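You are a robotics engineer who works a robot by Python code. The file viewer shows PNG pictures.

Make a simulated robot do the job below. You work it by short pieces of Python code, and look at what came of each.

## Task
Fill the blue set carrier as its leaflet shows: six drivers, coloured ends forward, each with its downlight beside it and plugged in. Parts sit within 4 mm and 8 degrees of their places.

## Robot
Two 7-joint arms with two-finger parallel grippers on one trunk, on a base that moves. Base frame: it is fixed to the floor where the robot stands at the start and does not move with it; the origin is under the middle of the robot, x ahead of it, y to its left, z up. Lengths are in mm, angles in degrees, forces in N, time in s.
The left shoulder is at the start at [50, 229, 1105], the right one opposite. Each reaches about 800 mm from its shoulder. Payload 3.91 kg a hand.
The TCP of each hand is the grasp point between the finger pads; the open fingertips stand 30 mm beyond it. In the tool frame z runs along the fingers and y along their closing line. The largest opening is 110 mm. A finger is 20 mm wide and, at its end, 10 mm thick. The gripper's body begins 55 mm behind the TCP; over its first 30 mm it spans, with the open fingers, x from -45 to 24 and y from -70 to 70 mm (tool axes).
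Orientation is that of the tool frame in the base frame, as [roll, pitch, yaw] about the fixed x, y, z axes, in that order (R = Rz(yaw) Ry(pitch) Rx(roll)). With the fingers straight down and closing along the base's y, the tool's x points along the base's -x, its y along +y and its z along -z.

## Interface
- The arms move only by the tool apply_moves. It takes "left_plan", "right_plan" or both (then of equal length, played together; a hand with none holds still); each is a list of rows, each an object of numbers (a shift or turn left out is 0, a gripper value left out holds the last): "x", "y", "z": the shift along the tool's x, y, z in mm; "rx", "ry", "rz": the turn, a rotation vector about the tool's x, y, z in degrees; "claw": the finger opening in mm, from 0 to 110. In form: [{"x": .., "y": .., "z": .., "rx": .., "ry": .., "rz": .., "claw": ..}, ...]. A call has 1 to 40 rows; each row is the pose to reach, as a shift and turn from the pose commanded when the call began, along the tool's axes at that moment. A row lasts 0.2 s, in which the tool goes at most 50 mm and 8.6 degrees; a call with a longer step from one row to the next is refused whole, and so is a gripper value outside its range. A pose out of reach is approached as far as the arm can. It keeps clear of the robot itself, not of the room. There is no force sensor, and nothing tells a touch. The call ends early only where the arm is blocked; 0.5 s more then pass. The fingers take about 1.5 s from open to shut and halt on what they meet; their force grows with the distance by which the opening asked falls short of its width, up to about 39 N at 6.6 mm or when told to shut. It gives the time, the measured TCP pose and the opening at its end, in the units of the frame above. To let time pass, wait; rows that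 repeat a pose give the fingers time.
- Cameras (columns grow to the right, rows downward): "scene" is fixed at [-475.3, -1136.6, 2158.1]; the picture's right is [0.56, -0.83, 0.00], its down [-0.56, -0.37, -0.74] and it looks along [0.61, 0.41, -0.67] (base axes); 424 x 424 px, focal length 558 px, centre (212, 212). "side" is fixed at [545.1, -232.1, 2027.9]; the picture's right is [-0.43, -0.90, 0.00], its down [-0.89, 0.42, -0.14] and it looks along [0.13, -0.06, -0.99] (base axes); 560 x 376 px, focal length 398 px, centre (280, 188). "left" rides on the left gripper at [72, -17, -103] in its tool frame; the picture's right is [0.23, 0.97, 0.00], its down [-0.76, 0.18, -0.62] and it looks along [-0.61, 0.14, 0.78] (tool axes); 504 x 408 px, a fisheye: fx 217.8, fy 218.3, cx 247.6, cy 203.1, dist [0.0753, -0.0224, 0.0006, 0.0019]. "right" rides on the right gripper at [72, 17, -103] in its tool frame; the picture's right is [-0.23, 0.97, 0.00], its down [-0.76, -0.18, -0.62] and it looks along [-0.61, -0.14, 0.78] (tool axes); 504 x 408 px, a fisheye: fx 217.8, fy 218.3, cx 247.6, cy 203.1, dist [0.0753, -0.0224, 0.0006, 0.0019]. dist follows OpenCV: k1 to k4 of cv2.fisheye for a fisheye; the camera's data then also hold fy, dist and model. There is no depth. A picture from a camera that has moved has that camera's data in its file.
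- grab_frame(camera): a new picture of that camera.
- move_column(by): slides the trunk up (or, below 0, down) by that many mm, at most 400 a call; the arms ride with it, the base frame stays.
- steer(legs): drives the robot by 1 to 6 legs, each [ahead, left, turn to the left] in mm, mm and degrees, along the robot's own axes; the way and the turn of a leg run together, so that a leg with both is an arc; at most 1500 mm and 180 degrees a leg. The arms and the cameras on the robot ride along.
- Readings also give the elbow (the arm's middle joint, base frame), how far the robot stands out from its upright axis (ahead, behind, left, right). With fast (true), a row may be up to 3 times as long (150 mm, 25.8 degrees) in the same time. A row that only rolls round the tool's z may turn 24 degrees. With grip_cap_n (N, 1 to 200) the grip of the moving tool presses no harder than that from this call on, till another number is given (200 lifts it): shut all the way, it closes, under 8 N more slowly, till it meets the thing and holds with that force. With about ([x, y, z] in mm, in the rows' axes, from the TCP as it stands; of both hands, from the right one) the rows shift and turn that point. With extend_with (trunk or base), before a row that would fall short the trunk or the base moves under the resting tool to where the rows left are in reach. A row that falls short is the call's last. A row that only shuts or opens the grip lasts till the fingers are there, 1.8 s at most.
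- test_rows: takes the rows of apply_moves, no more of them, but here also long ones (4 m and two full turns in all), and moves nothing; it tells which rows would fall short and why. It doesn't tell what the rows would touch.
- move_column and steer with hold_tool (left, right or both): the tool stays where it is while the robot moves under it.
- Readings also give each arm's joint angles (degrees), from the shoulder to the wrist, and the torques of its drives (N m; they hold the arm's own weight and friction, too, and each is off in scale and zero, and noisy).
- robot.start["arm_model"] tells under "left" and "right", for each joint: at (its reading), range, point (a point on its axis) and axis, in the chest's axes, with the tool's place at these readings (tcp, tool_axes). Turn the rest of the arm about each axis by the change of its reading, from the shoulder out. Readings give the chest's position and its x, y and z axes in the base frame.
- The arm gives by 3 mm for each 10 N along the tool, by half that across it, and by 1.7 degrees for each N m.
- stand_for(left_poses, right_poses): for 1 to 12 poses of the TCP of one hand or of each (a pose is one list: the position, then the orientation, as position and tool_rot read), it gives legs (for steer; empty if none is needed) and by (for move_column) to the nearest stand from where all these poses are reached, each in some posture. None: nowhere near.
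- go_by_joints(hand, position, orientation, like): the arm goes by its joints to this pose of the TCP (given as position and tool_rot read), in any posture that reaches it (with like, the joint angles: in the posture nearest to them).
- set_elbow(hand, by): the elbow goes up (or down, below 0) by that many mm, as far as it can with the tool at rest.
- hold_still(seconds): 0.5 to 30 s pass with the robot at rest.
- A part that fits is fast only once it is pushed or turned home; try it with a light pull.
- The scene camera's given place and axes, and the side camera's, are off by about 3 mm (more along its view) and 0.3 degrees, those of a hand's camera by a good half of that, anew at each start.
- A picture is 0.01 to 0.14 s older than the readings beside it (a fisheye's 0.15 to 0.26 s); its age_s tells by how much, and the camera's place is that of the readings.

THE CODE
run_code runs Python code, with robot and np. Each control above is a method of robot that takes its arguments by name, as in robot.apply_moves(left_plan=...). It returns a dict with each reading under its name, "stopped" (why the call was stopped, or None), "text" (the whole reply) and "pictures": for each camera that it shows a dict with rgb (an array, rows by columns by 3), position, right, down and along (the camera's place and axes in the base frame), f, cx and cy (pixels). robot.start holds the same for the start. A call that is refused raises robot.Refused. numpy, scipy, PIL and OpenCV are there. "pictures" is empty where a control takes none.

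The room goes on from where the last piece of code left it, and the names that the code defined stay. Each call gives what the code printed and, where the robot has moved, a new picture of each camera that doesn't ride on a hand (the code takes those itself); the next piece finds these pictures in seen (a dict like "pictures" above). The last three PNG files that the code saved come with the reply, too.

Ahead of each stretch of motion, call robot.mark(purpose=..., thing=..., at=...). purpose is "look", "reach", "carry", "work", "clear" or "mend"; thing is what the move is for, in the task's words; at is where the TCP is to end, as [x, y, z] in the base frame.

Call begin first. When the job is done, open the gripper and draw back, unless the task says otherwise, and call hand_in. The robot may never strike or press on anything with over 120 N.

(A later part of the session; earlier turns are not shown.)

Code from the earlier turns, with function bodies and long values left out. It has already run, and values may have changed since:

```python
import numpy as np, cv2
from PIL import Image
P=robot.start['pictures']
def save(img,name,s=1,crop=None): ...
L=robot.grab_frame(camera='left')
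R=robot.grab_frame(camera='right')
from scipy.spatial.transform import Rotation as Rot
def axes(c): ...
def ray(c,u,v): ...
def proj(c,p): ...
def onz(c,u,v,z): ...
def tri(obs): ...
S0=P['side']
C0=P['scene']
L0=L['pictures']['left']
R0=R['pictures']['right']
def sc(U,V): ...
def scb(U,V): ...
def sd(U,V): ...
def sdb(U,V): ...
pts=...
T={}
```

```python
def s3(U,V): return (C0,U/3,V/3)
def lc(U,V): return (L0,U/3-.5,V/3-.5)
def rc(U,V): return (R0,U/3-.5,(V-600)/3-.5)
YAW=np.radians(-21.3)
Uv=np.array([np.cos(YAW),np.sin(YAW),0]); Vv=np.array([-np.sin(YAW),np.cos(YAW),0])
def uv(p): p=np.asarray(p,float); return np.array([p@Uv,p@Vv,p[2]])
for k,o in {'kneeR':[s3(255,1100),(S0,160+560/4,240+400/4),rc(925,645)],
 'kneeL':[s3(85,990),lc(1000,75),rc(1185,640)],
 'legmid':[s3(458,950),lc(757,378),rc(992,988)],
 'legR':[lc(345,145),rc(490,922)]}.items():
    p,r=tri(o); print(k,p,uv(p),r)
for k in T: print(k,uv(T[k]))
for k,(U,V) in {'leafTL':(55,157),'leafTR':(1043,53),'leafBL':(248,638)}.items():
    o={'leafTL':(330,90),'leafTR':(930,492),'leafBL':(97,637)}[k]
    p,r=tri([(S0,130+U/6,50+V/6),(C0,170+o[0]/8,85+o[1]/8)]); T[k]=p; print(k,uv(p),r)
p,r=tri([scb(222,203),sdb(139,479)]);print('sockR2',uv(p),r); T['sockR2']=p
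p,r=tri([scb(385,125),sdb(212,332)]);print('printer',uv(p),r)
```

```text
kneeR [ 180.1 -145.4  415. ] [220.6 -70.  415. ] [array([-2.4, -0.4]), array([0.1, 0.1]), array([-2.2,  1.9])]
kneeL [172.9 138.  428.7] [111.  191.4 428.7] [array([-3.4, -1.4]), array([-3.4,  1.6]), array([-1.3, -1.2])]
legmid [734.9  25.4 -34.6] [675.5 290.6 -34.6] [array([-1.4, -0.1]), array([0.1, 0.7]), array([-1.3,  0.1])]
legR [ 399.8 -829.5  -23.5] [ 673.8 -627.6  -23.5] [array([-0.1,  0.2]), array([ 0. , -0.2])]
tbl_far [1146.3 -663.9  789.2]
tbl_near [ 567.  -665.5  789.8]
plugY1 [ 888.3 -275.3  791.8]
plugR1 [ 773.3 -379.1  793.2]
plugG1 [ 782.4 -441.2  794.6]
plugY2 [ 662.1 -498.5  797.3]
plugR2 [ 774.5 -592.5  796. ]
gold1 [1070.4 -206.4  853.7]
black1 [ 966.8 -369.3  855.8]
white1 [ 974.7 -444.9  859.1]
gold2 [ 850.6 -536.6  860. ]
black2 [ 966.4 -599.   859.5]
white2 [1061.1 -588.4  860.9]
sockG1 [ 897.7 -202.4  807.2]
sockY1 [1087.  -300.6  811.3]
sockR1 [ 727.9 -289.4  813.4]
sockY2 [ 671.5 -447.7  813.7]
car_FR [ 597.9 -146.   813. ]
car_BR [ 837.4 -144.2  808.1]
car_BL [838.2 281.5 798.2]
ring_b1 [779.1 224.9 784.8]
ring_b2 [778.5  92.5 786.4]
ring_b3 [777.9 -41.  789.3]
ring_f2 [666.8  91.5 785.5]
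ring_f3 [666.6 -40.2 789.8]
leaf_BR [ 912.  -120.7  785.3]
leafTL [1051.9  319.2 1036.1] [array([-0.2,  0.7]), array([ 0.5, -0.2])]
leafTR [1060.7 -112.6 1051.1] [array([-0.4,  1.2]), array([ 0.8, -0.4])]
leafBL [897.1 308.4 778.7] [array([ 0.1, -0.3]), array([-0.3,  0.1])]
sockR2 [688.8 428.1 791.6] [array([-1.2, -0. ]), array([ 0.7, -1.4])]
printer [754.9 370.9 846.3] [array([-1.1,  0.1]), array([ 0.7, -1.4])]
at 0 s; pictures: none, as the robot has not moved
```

```python
AM=robot.start['arm_model']
def rotm(ax,a):
    ax=np.asarray(ax,float); ax=ax/np.linalg.norm(ax)
    K=np.array([[0,-ax[2],ax[1]],[ax[2],0,-ax[0]],[-ax[1],ax[0],0]])
    return np.eye(3)+np.sin(a)*K+(1-np.cos(a))*K@K
def fk(h,q,full=False):
    m=AM[h]; Rm=np.eye(3); t=np.zeros(3); Ps=[];As=[]
    for i in range(7):
        p=np.array(m['point'][i]); a=np.array(m['axis'][i])
        Ps.append(Rm@p+t); As.append(Rm@a)
        r=rotm(a,np.radians(q[i]-m['at'][i]))
        t=t+Rm@(p-r@p); Rm=Rm@r
    pos=Rm@np.array(m['tcp'])+t; Rt=Rm@np.array(m['tool_axes']).T
    return (pos,Rt,np.array(Ps),np.array(As)) if full else (pos,Rt)
def ik(h,pos,Rt,q0,iters=60,margin=3):
    lo,hi=np.array(AM[h]['range']).T; lo=lo+margin; hi=hi-margin
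    q=np.array(q0,float)
    for _ in range(iters):
        p,Rc,Ps,As=fk(h,q,True)
        e=np.r_[pos-p,200*Rot.from_matrix(Rt@Rc.T).as_rotvec()]
        if np.linalg.norm(e)<0.05: break
        J=np.vstack([np.cross(As,p-Ps).T,200*As.T])
        free=np.ones(7,bool)
        for _ in range(3):
            Jf=J*free
            dq=np.degrees(Jf.T@np.linalg.solve(Jf@Jf.T+100*np.eye(6),e))
            bad=((q<=lo)&(dq<0))|((q>=hi)&(dq>0))
            if not bad.any(): break
            free&=~bad
        dq*=min(1,15/max(np.abs(dq).max(),1e-9))
        q=np.clip(q+dq,lo,hi)
    return q,np.linalg.norm(e)
def W(u,v,z): return u*Uv+v*Vv+np.array([0,0,z])
Z=np.array([0,0,1.])
def Rtool(yaw,tilt=0):
    """yaw: table-frame heading (deg) of the tool's -x (0: camera on the robot's side, closing along v); tilt>0: fingers point toward that heading (camera side low)"""
    R0_=np.array([[-1,0,0],[0,1,0],[0,0,-1.]])
    return rotm(Z,YAW+np.radians(yaw))@rotm([0,1,0],-np.radians(tilt))@R0_
def rpy(Rm): return Rot.from_matrix(Rm).as_euler('xyz',degrees=True)
def Rrpy(a): return Rot.from_euler('xyz',a,degrees=True).as_matrix()
print(Rtool(21.3,30).round(2))
qR=np.array(robot.start['right_joint angles']); qL=np.array(robot.start['left_joint angles'])
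chest=W(325,-100,1104)
print(chest)
def chk(h,name,u,v,z,yaw,tilt,q0):
    q,e=ik(h,W(u,v,z)-chest,Rtool(yaw,tilt),q0,200)
    Ps=fk(h,q,True)[2]
    print(h,name,yaw,tilt,'q',q.round(0),'err %.1f'%e,'elbow',uv(Ps[3]+chest).round(0))
    return q
for a in [('R1',702,-292,822,0,0),('R1',702,-292,822,90,0),('R1',702,-292,822,170,0),('R1',702,-292,822,-90,0),('R1',702,-292,822,-170,0),('redF',667,158,825,0,0),('redB',778,158,825,0,0),('G1',922,-200,822,0,0),('Y1',1063,-302,822,0,15),('Y2',695,-447,822,0,0),('gold1',1070,-206,865,0,15),('white2',1061,-588,865,-25,30),('black2',966,-599,865,-25,0),('blackB',778,225,865,50,15),('blackF',667,225,865,50,0)]:
    chk('right',*a,qR)
for a in [('R2',662,430,822,0,0),('R2',662,430,822,170,0),('R2',662,430,822,-170,0),('redF',667,158,825,0,0),('redB',778,158,825,0,0),('redB',778,158,825,170,0),('redB',778,158,825,-170,0)]:
    chk('left',*a,qL)
```

```text
[[-0.9  0.   0.5]
 [ 0.   1.   0. ]
 [-0.5  0.  -0.9]]
[ 266.5 -211.2 1104. ]
right R1 0 0 q [-39. 108.  11. 136.  77. -59.  79.] err 0.0 elbow [ 636. -539. 1170.]
right R1 90 0 q [-40. 108.  11. 136.  77. -60. -11.] err 0.0 elbow [ 635. -540. 1168.]
right R1 170 0 q [-40. 108.  11. 136.  77. -59. -91.] err 0.0 elbow [ 635. -539. 1169.]
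right R1 -90 0 q [-40. 107.  12. 136.  77. -60. 169.] err 0.0 elbow [ 634. -542. 1164.]
right R1 -170 0 q [ -40.  108.   11.  136.   77.  -59. -111.] err 0.0 elbow [ 635. -539. 1169.]
right redF 0 0 q [-63. 144.  55. 128.  86. -35. 114.] err 214.7 elbow [ 737. -366. 1212.]
right redB 0 0 q [-63. 144.  51. 113. 104. -33.  86.] err 212.6 elbow [ 737. -367. 1211.]
right G1 0 0 q [-63. 144.  27.  87. 122. -47.  47.] err 13.0 elbow [ 738. -372. 1205.]
right Y1 0 15 q [-63. 144.  12.  70. 136. -31.  24.] err 39.6 elbow [ 738. -377. 1202.]
right Y2 0 0 q [ 23. 117. -63. 129.  88. -46.  42.] err 0.0 elbow [ 521. -575. 1221.]
right gold1 0 15 q [-63. 144.  28.  72. 118. -39.  41.] err 51.2 elbow [ 738. -372. 1205.]
right white2 -25 30 q [ 50.  58. -19.  43.  42. -68.  17.] err 0.0 elbow [ 682. -484. 1008.]
right black2 -25 0 q [ 58.  61. -23.  33.  50. -96.   7.] err 0.0 elbow [ 686. -491. 1036.]
right blackB 50 15 q [-63. 144.  56. 114.  92. -27.  46.] err 234.0 elbow [ 737. -366. 1212.]
right blackF 50 0 q [-63. 144.  60. 121. 104. -33.  46.] err 254.0 elbow [ 737. -366. 1214.]
left R2 0 0 q [  90.   57. -106.   86.  -92.   73. -169.] err 15.9 elbow [ 368.  432. 1098.]
left R2 170 0 q [  94.   55. -114.   82.  -85.   71.   -6.] err 0.0 elbow [ 378.  429. 1110.]
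left R2 -170 0 q [  95.   55. -115.   82.  -84.   70.   14.] err 0.0 elbow [ 379.  428. 1114.]
left redF 0 0 q [  88.   35. -104.  108.  -97.   76. -127.] err 0.0 elbow [ 476.  378. 1089.]
left redB 0 0 q [  86.   20. -101.   78.  -91.   77. -142.] err 0.0 elbow [ 534.  320. 1081.]
left redB 170 0 q [  96.   17. -116.   78.  -79.   68.   27.] err 0.0 elbow [ 542.  309. 1125.]
left redB -170 0 q [  97.   16. -118.   78.  -77.   66.   46.] err 0.0 elbow [ 544.  306. 1131.]
at 0 s; pictures: none, as the robot has not moved
```

```python
seedR=[np.array(s,float) for s in ([60,50,-20,70,40,-70,20],[90,30,-70,80,90,-70,60],[30,80,-10,100,70,-70,40],[90,30,70,80,-90,70,60])]
for h in ('left','right'):
    print(h,[ (np.round(fk(h,q)[0]),np.round(fk(h,q,True)[2][3])) for q in ([0,0,0,0,0,0,0],[90,0,0,0,0,0,0],[0,0,0,90,0,0,0],[0,90,0,0,0,0,0],[0,0,45,90,0,0,0])])
    print(fk(h,[0,0,0,90,0,0,0])[1].round(2))
for a in [('R1',702,-292,822,0,0),('R1',702,-292,822,90,0),('R1',702,-292,822,170,0),('R1',702,-292,822,-90,0),('R1',702,-292,822,-170,0),('redF',667,158,825,0,0),('redB',778,158,825,0,0),('G1',922,-200,822,0,0),('Y1',1063,-302,822,0,15),('Y2',695,-447,822,0,0),('gold1',1070,-206,865,0,15),('white2',1061,-588,865,-25,30),('black2',966,-599,865,-25,0),('blackB',778,225,865,50,15),('blackF',667,225,865,50,0)]:
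    chk('right',*a,[70,40,50,80,60,-70,60])
```

```text
left [(array([  50.,  229., -800.]), array([  70.,  229., -310.])), (array([850., 229.,   0.]), array([360., 229.,  20.])), (array([ 560.,  229., -330.]), array([  70.,  229., -310.])), (array([  50., 1029.,    0.]), array([ 70., 539.,   0.])), (array([ 411.,  590., -330.]), array([  64.,  243., -310.]))]
[[-0. -0.  1.]
 [ 0.  1.  0.]
 [-1.  0. -0.]]
right [(array([  50., -229., -800.]), array([  70., -229., -310.])), (array([ 850., -229.,    0.]), array([ 360., -229.,   20.])), (array([ 560., -229., -330.]), array([  70., -229., -310.])), (array([   50., -1029.,    -0.]), array([  70., -539.,    0.])), (array([ 411., -590., -330.]), array([  64., -243., -310.]))]
[[ 0. -0.  1.]
 [-0.  1.  0.]
 [-1. -0.  0.]]
right R1 0 0 q [  -7.   54.    0.  136.   59. -110.   60.] err 0.0 elbow [ 543. -531.  921.]
right R1 90 0 q [119. -19. 144. 140. -68. -45. 169.] err 25.3 elbow [ 672. -117. 1236.]
right R1 170 0 q [  -5.  -20.   24.  141.  -21. -112.  169.] err 61.5 elbow [ 414. -205.  809.]
right R1 -90 0 q [  -7.   52.    1.  136.   57. -111.  149.] err 0.0 elbow [ 540. -525.  913.]
right R1 -170 0 q [  -5.  -20.   24.  141.  -21. -112.  152.] err 60.5 elbow [ 414. -206.  809.]
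right redF 0 0 q [  55.  -11.  -64.   75.   46. -107.   92.] err 0.0 elbow [ 662. -133.  939.]
right redB 0 0 q [  59.  -14.  -48.   53.   35. -103.   70.] err 0.0 elbow [ 665. -116.  962.]
right G1 0 0 q [  42.   31.  -24.   82.   42. -112.   38.] err 0.0 elbow [ 691. -366.  915.]
right Y1 0 15 q [ 53.  31. -14.  51.  27. -88.  12.] err 0.0 elbow [ 722. -356.  957.]
right Y2 0 0 q [ -42.   47.   45.  129.   62. -105.   26.] err 0.0 elbow [ 425. -560.  945.]
right gold1 0 15 q [ 63.  23. -23.  47.  27. -91.  21.] err 0.0 elbow [ 743. -303.  988.]
right white2 -25 30 q [ 48.  51.   1.  43.  26. -72.  10.] err 0.0 elbow [ 690. -461.  987.]
right black2 -25 0 q [ 56.  58. -13.  33.  40. -98.   5.] err 0.0 elbow [ 689. -484. 1028.]
right blackB 50 15 q [ 62. -20. -48.  52.  28. -93.  22.] err 0.0 elbow [652. -90. 980.]
right blackF 50 0 q [ 83. -20. -90.  53.  83. -88.  45.] err 0.7 elbow [ 672.  -76. 1068.]
at 0 s; pictures: none, as the robot has not moved
```

```python
print(onz(R0,135/2.5,352/2.5,0), onz(R0,90/2.5,130/2.5,0))
r=robot.test_rows(right_plan=[{'x':-100,'z':50}])
print(r)
poses=[list(W(u,v,z))+list(rpy(Rtool(y,t))) for u,v,z,y,t in [(702,-292,822,0,0),(778,158,825,0,0),(1063,-302,822,0,15),(1070,-206,865,0,15),(1061,-588,865,-25,30),(778,225,865,50,15),(667,225,865,50,15),(695,-447,822,0,0)]]
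lp=[list(W(u,v,z))+list(rpy(Rtool(y,t))) for u,v,z,y,t in [(662,430,822,90,0),(778,158,825,0,0)]]
try:
    print(robot.stand_for(left_poses=[[float(x) for x in p] for p in lp],right_poses=[[float(x) for x in p] for p in poses]))
except Exception as e: print(e)
```

```text
[  309.  -1676.3     0. ] [ -249.8 -1478.3     0. ]
{'stopped': None, 'text': 'every row is in reach', 'every row is in reach': '', 'pictures': {}}
{'stopped': None, 'text': 'legs: [[300.0, -225.0, 0.0]]\nby: 0.0', 'legs': [[300.0, -225.0, 0.0]], 'by': 0.0, 'pictures': {}}
at 0 s; pictures: scene, side
```

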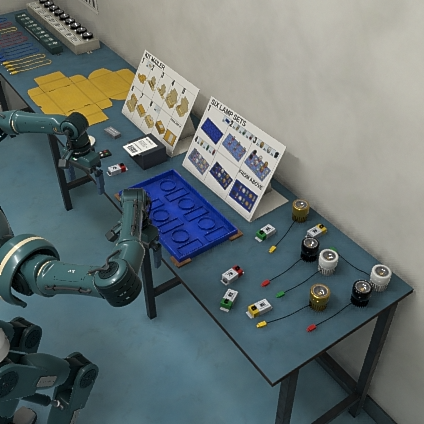

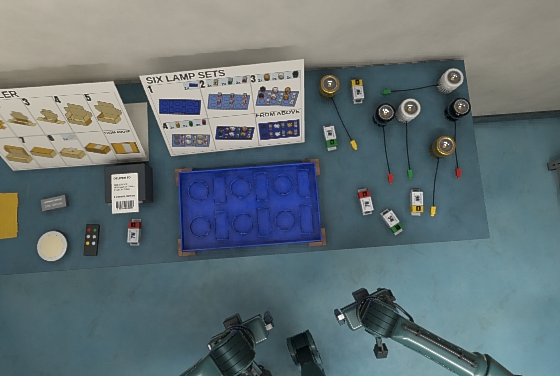

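```python
def ony(c,u,v,y):
    d=ray(c,u,v); o=np.asarray(c['position'],float); return o+d*(y-o[1])/d[1]
for n,(U,V),ys in [('pelvis front',(30,1030),(-100,-50,0)),('hip disc',(20,1145),(-220,-190)),('thigh top',(90,1065),(-170,-140,-110)),('thigh top2',(160,1085),(-170,-140,-110)),('knee front',(295,1110),(-190,-140)),('knee top',(235,1057),(-140,-100))]:
    print(n,[ony(C0,U/3,V/3,y) for y in ys])
save(C0['rgb'],'a.png',7,(0,190,150,424))
```

```text
pelvis front [array([  -7.8, -100. ,  746.9]), array([ 14.8, -50. , 678.8]), array([ 37.3,   0. , 610.8])]
hip disc [array([-111.3, -220. ,  790.1]), array([ -99.4, -190. ,  745.3])]
thigh top [array([   2.2, -170. ,  732.2]), array([  17., -140.,  688.]), array([  31.8, -110. ,  643.7])]
thigh top2 [array([  65.7, -170. ,  614.2]), array([  82.5, -140. ,  566.3]), array([  99.3, -110. ,  518.4])]
knee front [array([ 208.5, -190. ,  392.5]), array([ 244.6, -140. ,  299.2])]
knee top [array([ 182.3, -140. ,  494.6]), array([ 208.7, -100. ,  427.8])]
at 0 s; pictures: a.png
```

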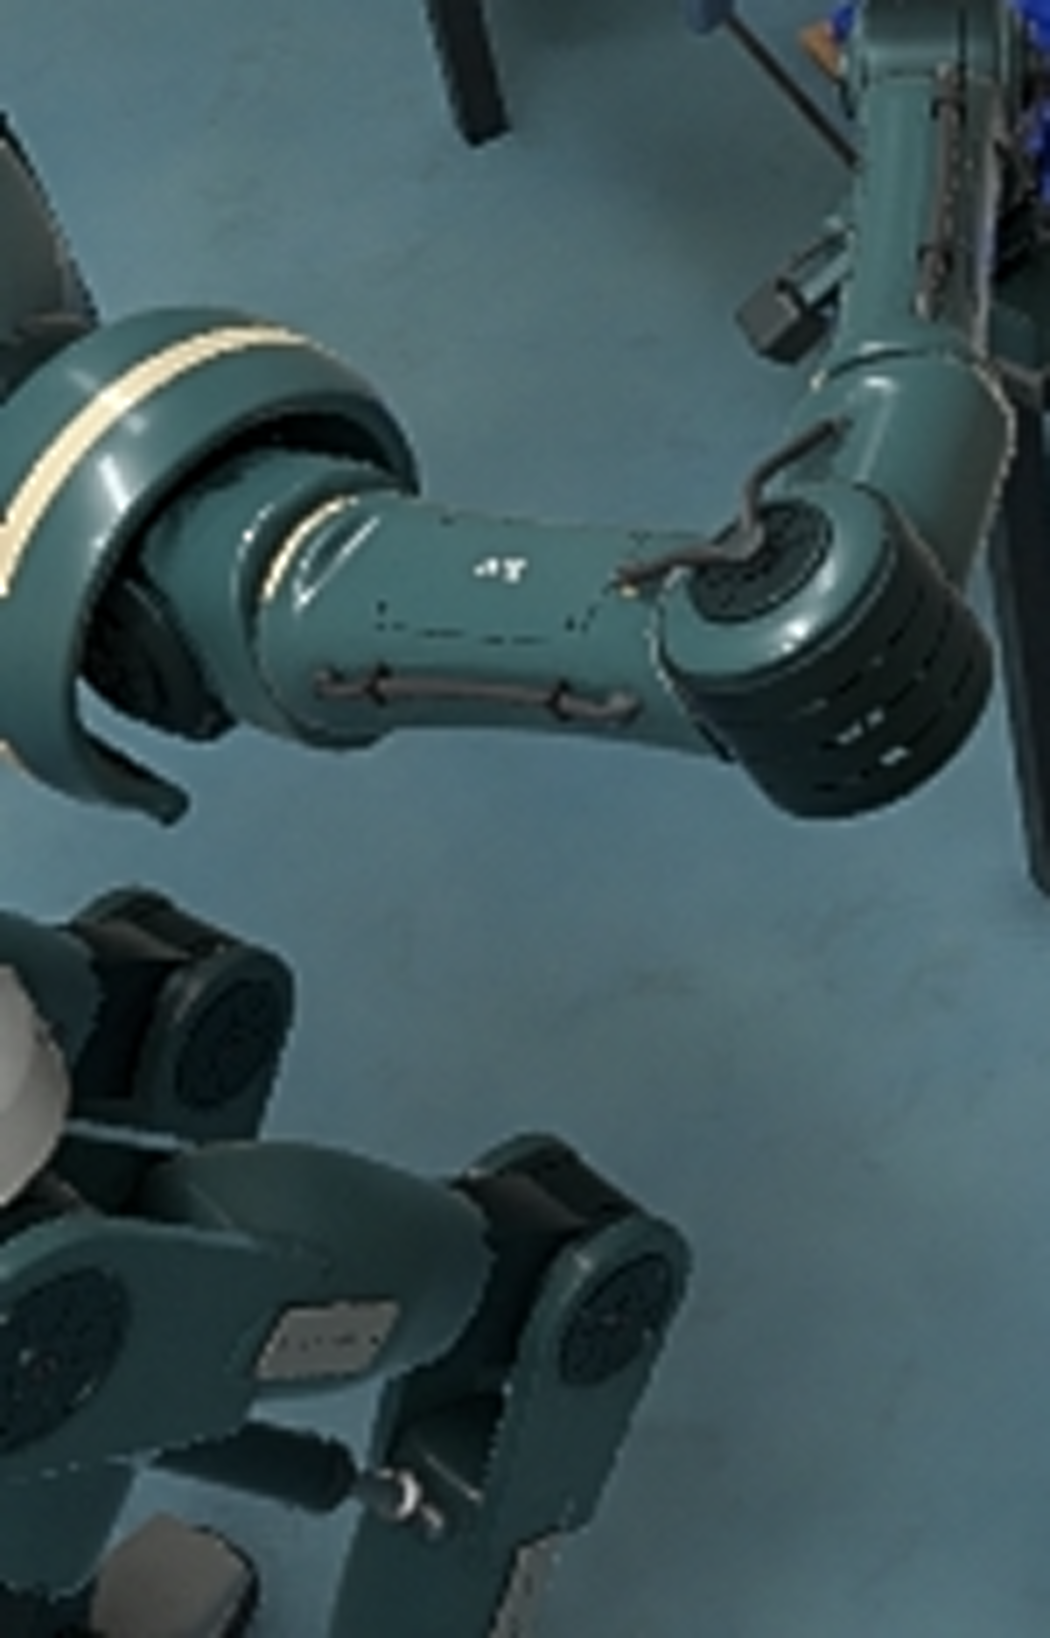

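```python
import pickle
tgt=W(330,-100,0); print(tgt)
robot.mark(purpose='reach',thing='drivers',at=[float(329+tgt[0]),float(-349+tgt[1]),1016.0])
st=robot.steer(legs=[[float(tgt[0])+1,float(tgt[1])+1,0.0]])
print(st['text'])
LOG=[]
def snap(cam):
    c=robot.grab_frame(camera=cam)['pictures'][cam]; c['cam']=cam; LOG.append(c); return c
L1=snap('left'); R1=snap('right')
save(L1['rgb'],'a.png',2.5); save(R1['rgb'],'b.png',2.5)
```

```text
[ 271.1 -213.     0. ]
time: 2.5
left_position: [680.7, -285.6, 1104.2]
left_tool_rot: [-180.0, -0.1, 179.9]
left_width: 110.0
left_joint angles: [113.9, -0.5, -85.0, 74.9, -67.8, 100.4, -101.5]
left_joint torques: [13.0, 3.12, 5.91, -3.23, -0.16, -0.01, -0.03]
left_elbow: [605.3, -0.3, 1232.1]
right_position: [599.3, -557.4, 1015.7]
right_tool_rot: [-179.9, 0.0, -180.0]
right_width: 109.8
right_joint angles: [-3.9, 112.0, 13.6, 124.6, 113.3, -85.0, 36.9]
right_joint torques: [6.52, 8.18, 4.83, -2.29, -0.12, -0.05, 0.09]
right_elbow: [348.8, -722.8, 1224.5]
trunk travel left (down, up): [-325.0, 178.0]
robot x, y, heading: [274.9, -209.5, -0.3]
stands out: [454.0, 295.0, 295.0, 587.0]
chest position: [271.9, -207.0, 1103.3]
chest axes: [[1.0, -0.0014, 0.0006], [0.0014, 1.0, -0.0004], [-0.0006, 0.0004, 1.0]]
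at 3 s; pictures: scene, side, a.png, b.png
```

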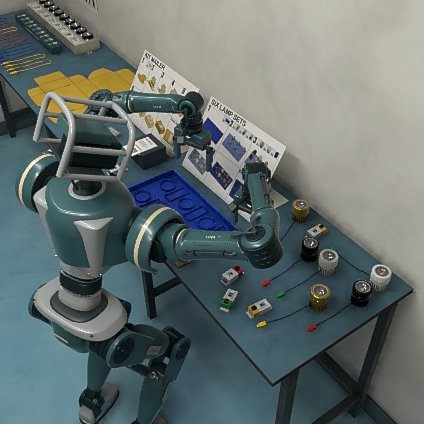

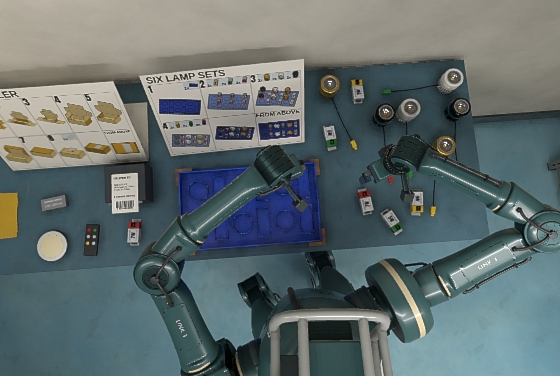

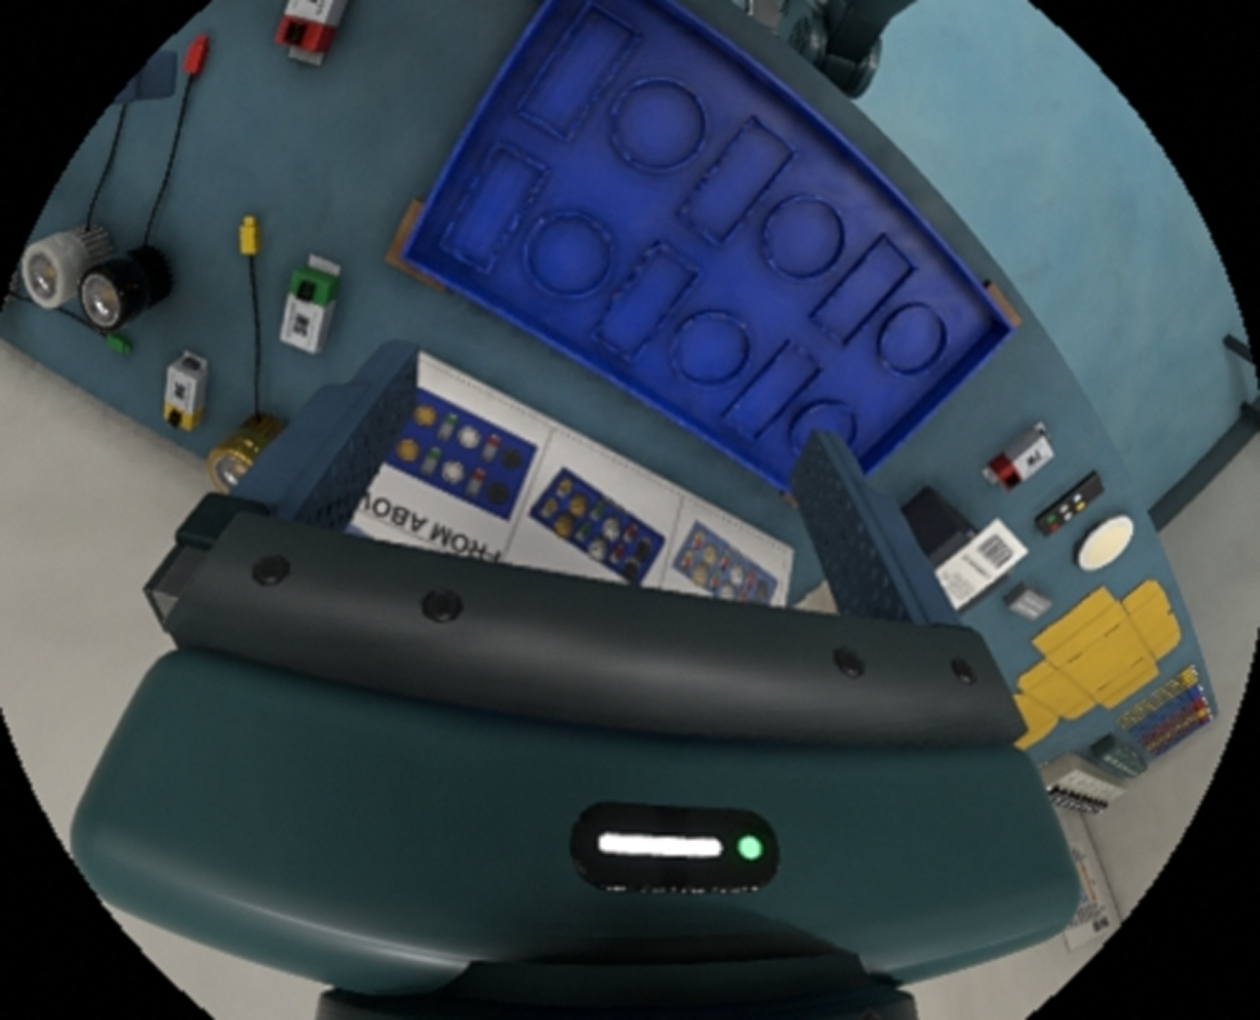

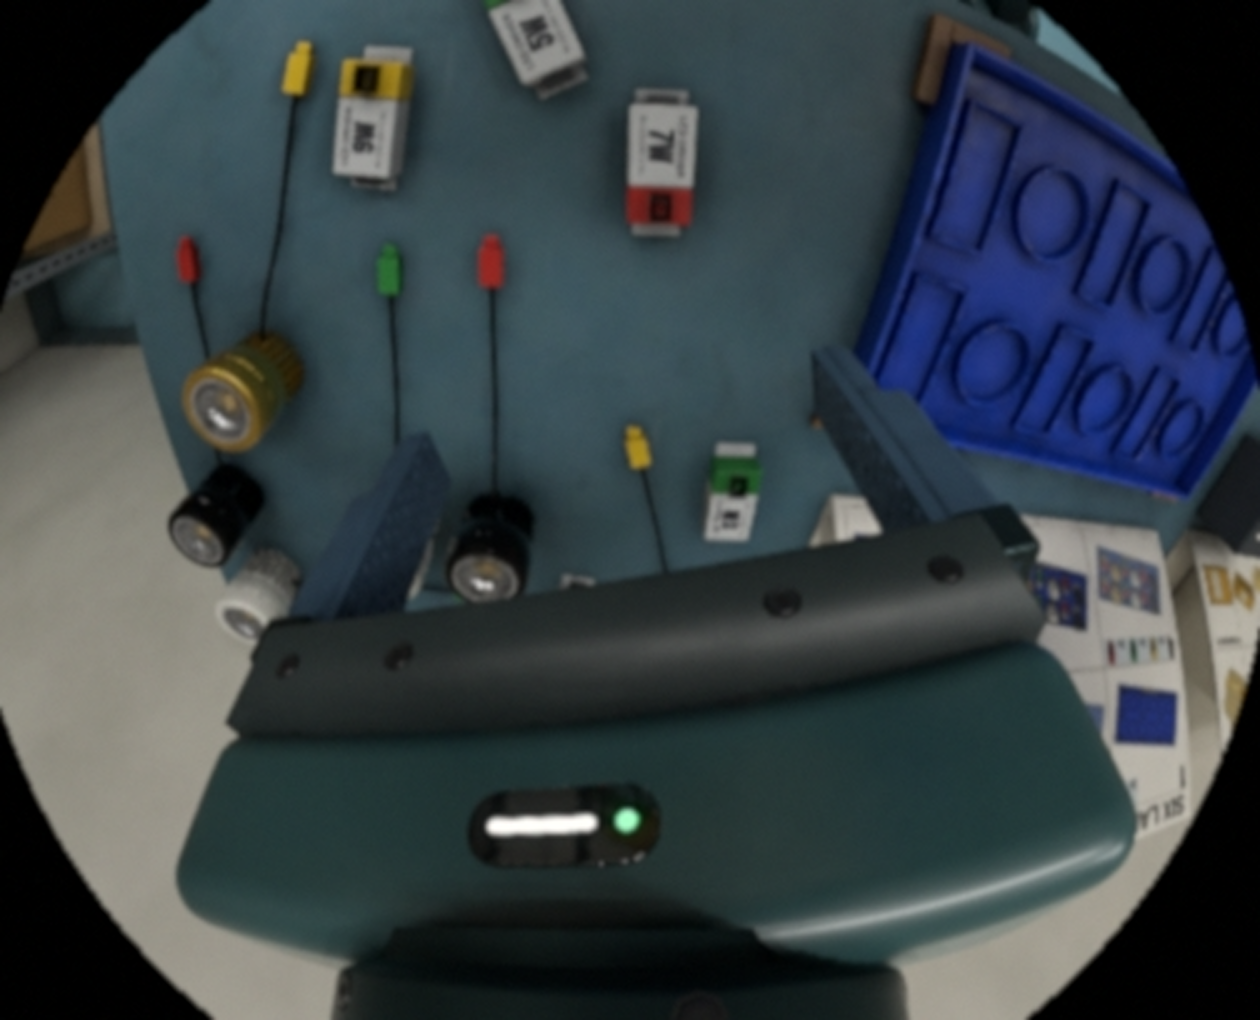

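```python
from PIL import ImageDraw
def pixoff(c): return 0.0 if c.get('model')=='fisheye' else -0.5
def ortho(c,z,u0,u1,v0,v1,s=3,grid=20,gain=1.0,gamma=1.0):
    """top-down view; u up, v to the left"""
    us=u1-(np.arange(int((u1-u0)*s))+.5)/s; vs=v1-(np.arange(int((v1-v0)*s))+.5)/s
    Pn=us[:,None,None]*Uv+vs[None,:,None]*Vv+Z*z
    px=(proj(c,Pn)+pixoff(c)).astype(np.float32)
    im=cv2.remap(c['rgb'],px[...,0],px[...,1],cv2.INTER_CUBIC)
    im=np.clip(255*(im/255.*gain)**gamma,0,255).astype(np.uint8)
    if grid:
        I=Image.fromarray(im); d=ImageDraw.Draw(I)
        for u in range(int(np.ceil(u0/grid))*grid,int(u1)+1,grid):
            y=(u1-u)*s; d.line([(0,y),(8,y)],fill=(255,255,0)); d.text((10,y-5),str(u),fill=(255,255,0))
            for v in range(int(np.ceil(v0/grid))*grid,int(v1)+1,grid):
                x=(v1-v)*s; d.point([(x,y),(x+1,y),(x-1,y),(x,y+1),(x,y-1)],fill=(255,255,0))
        for v in range(int(np.ceil(v0/grid))*grid,int(v1)+1,grid):
            x=(v1-v)*s; d.line([(x,0),(x,8)],fill=(255,255,0)); d.text((x-10,10),str(v),fill=(255,255,0))
        im=np.array(I)
    return im
save(ortho(L1,790,570,870,-180,310,3,gain=1.6),'a.png')
save(ortho(R1,790,570,870,-180,310,3,gain=1.6),'b.png')
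save(ortho(S0,790,570,870,-180,310,3,gain=1.3),'c.png')
```

```text
at 3 s; pictures: a.png, b.png, c.png
```

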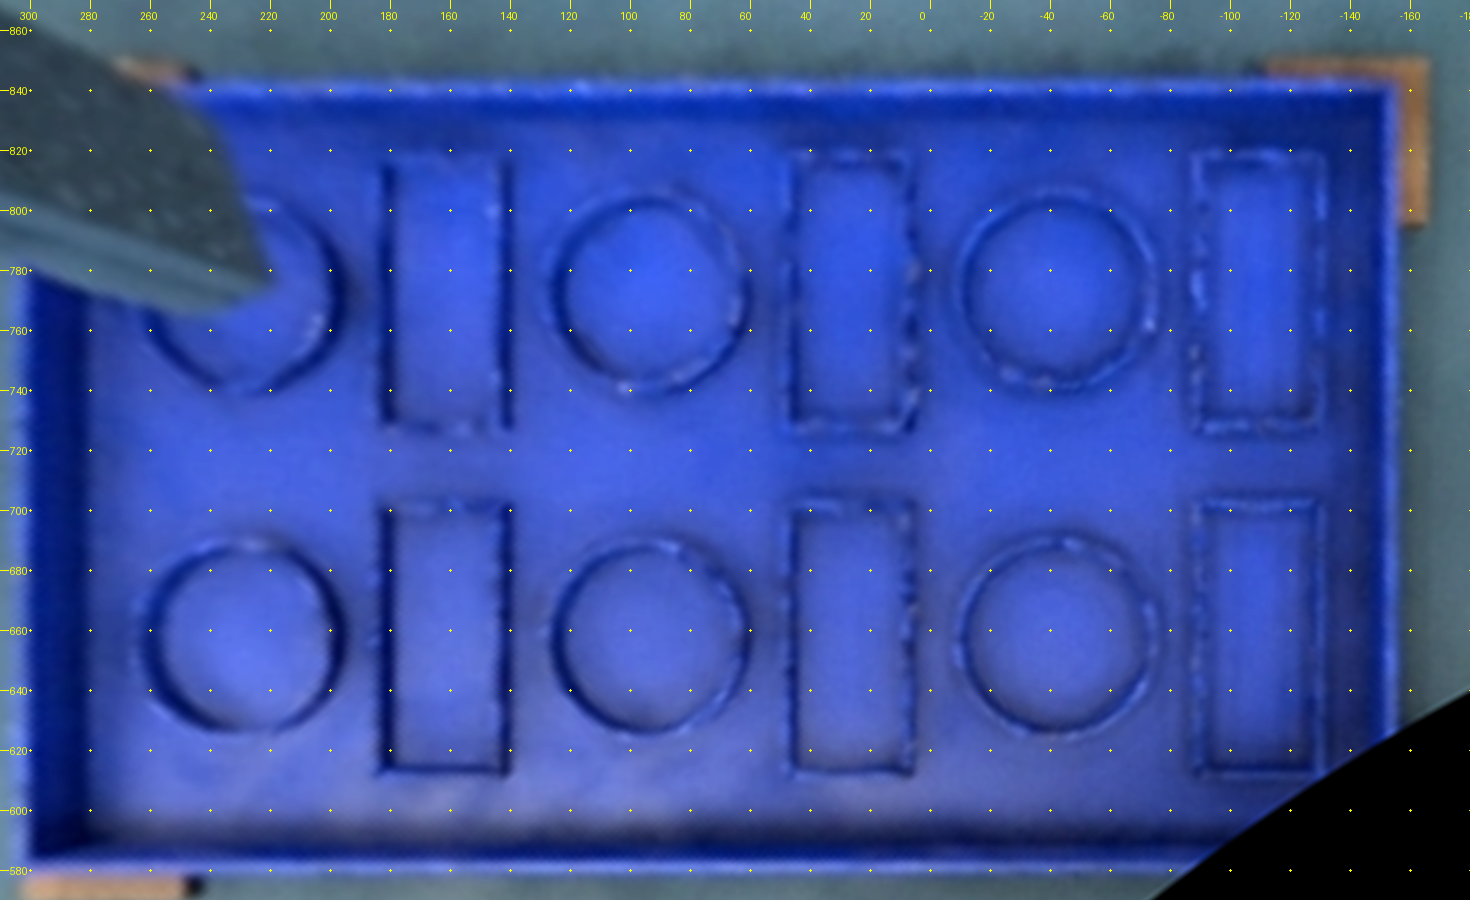

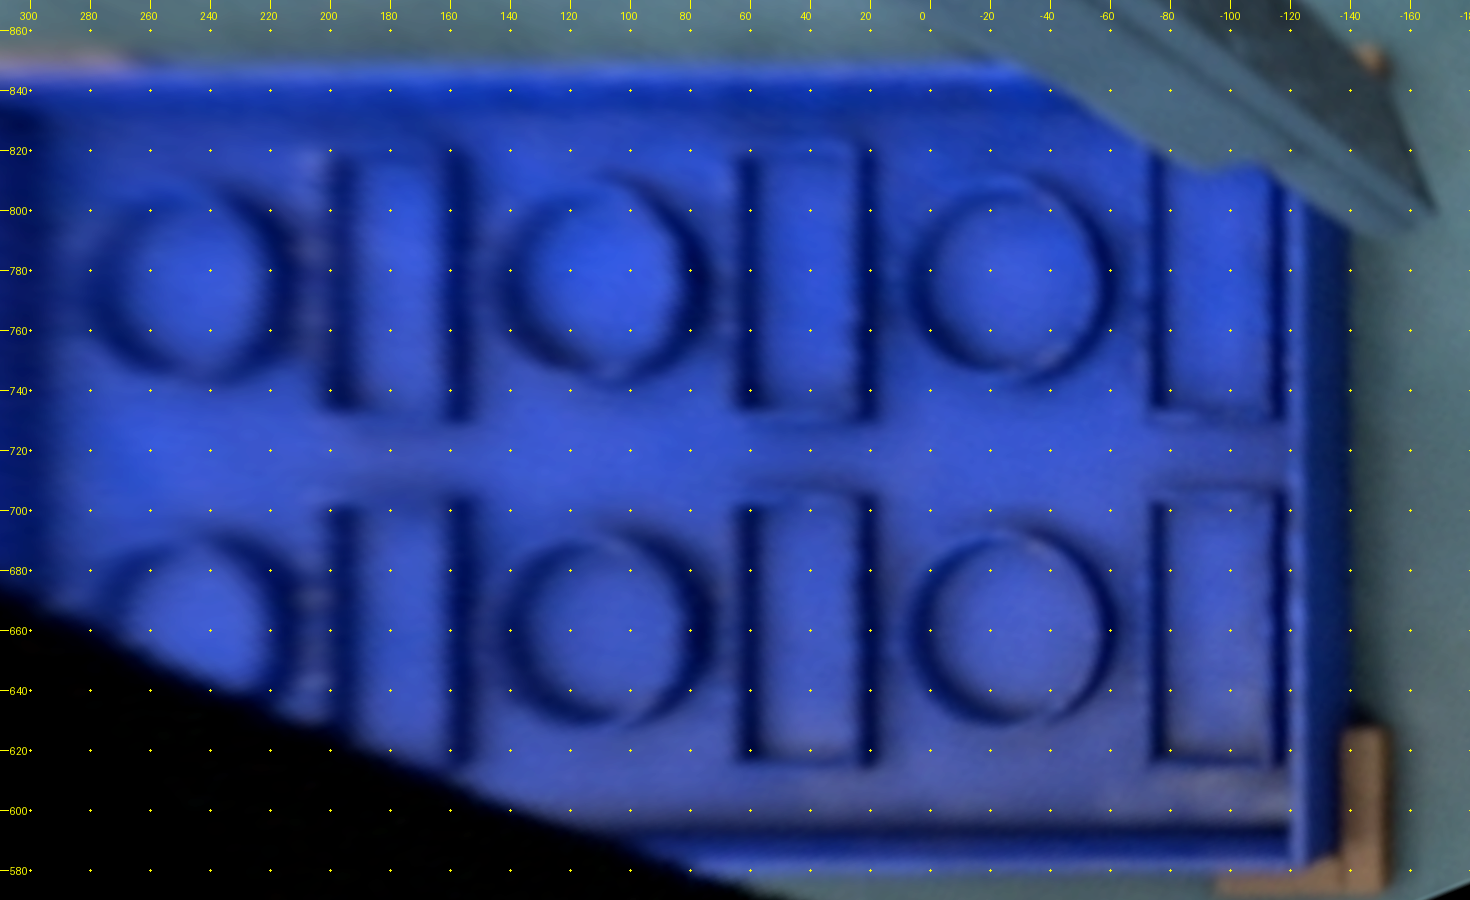

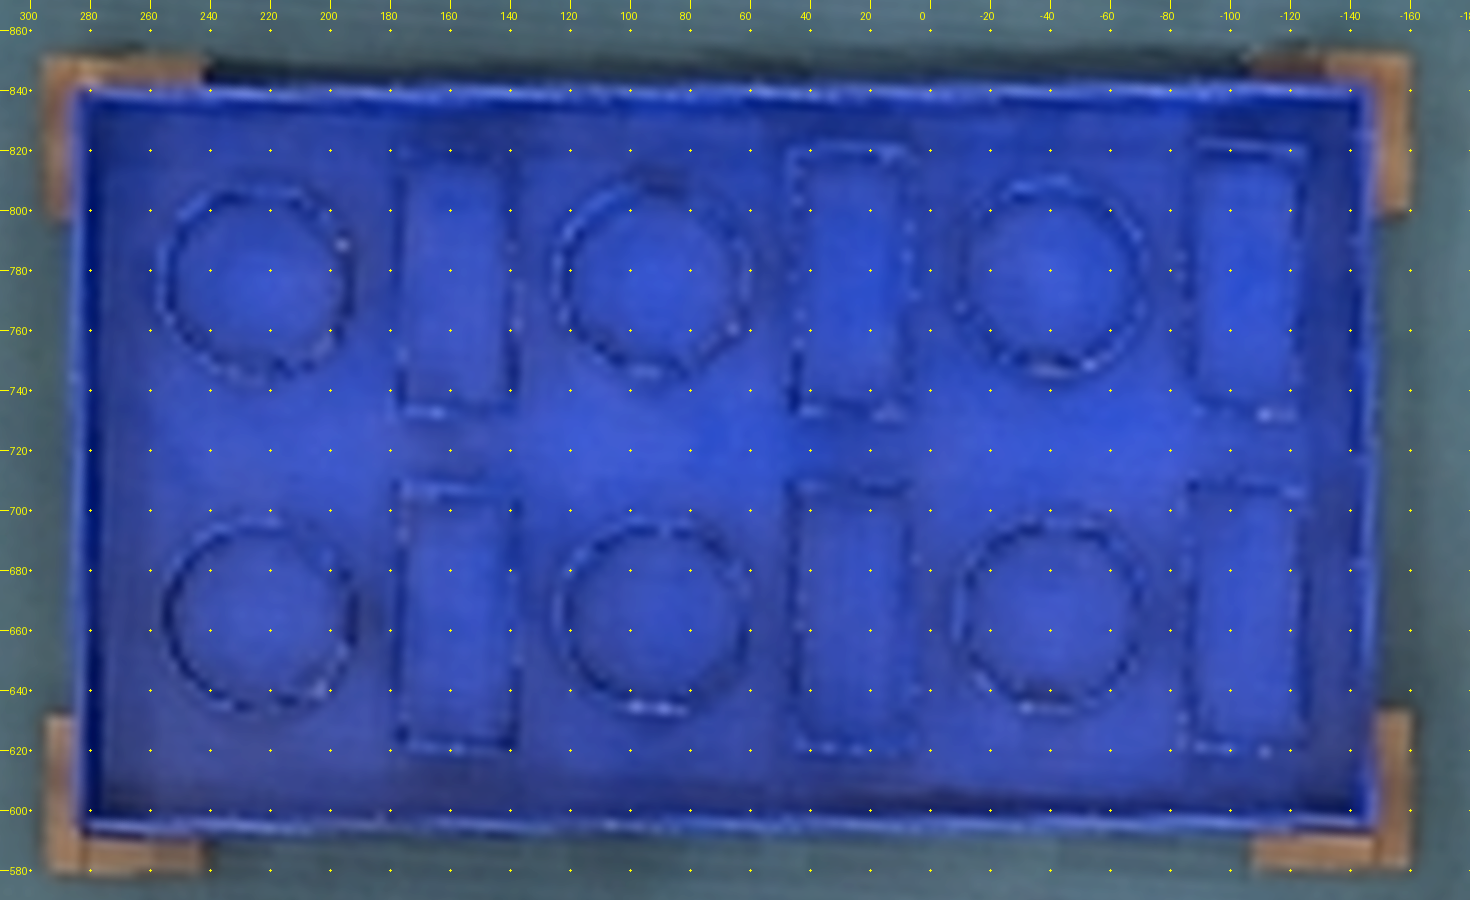

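```python
save(ortho(R1,802,590,1000,-640,-160,3,gain=1.3),'a.png')
save(ortho(L1,802,660,1150,-500,-150,2.5,gain=1.3),'b.png')
save(ortho(S0,802,560,1150,-680,-150,2,gain=1.1),'c.png')
```

```text
at 3 s; pictures: a.png, b.png, c.png
```

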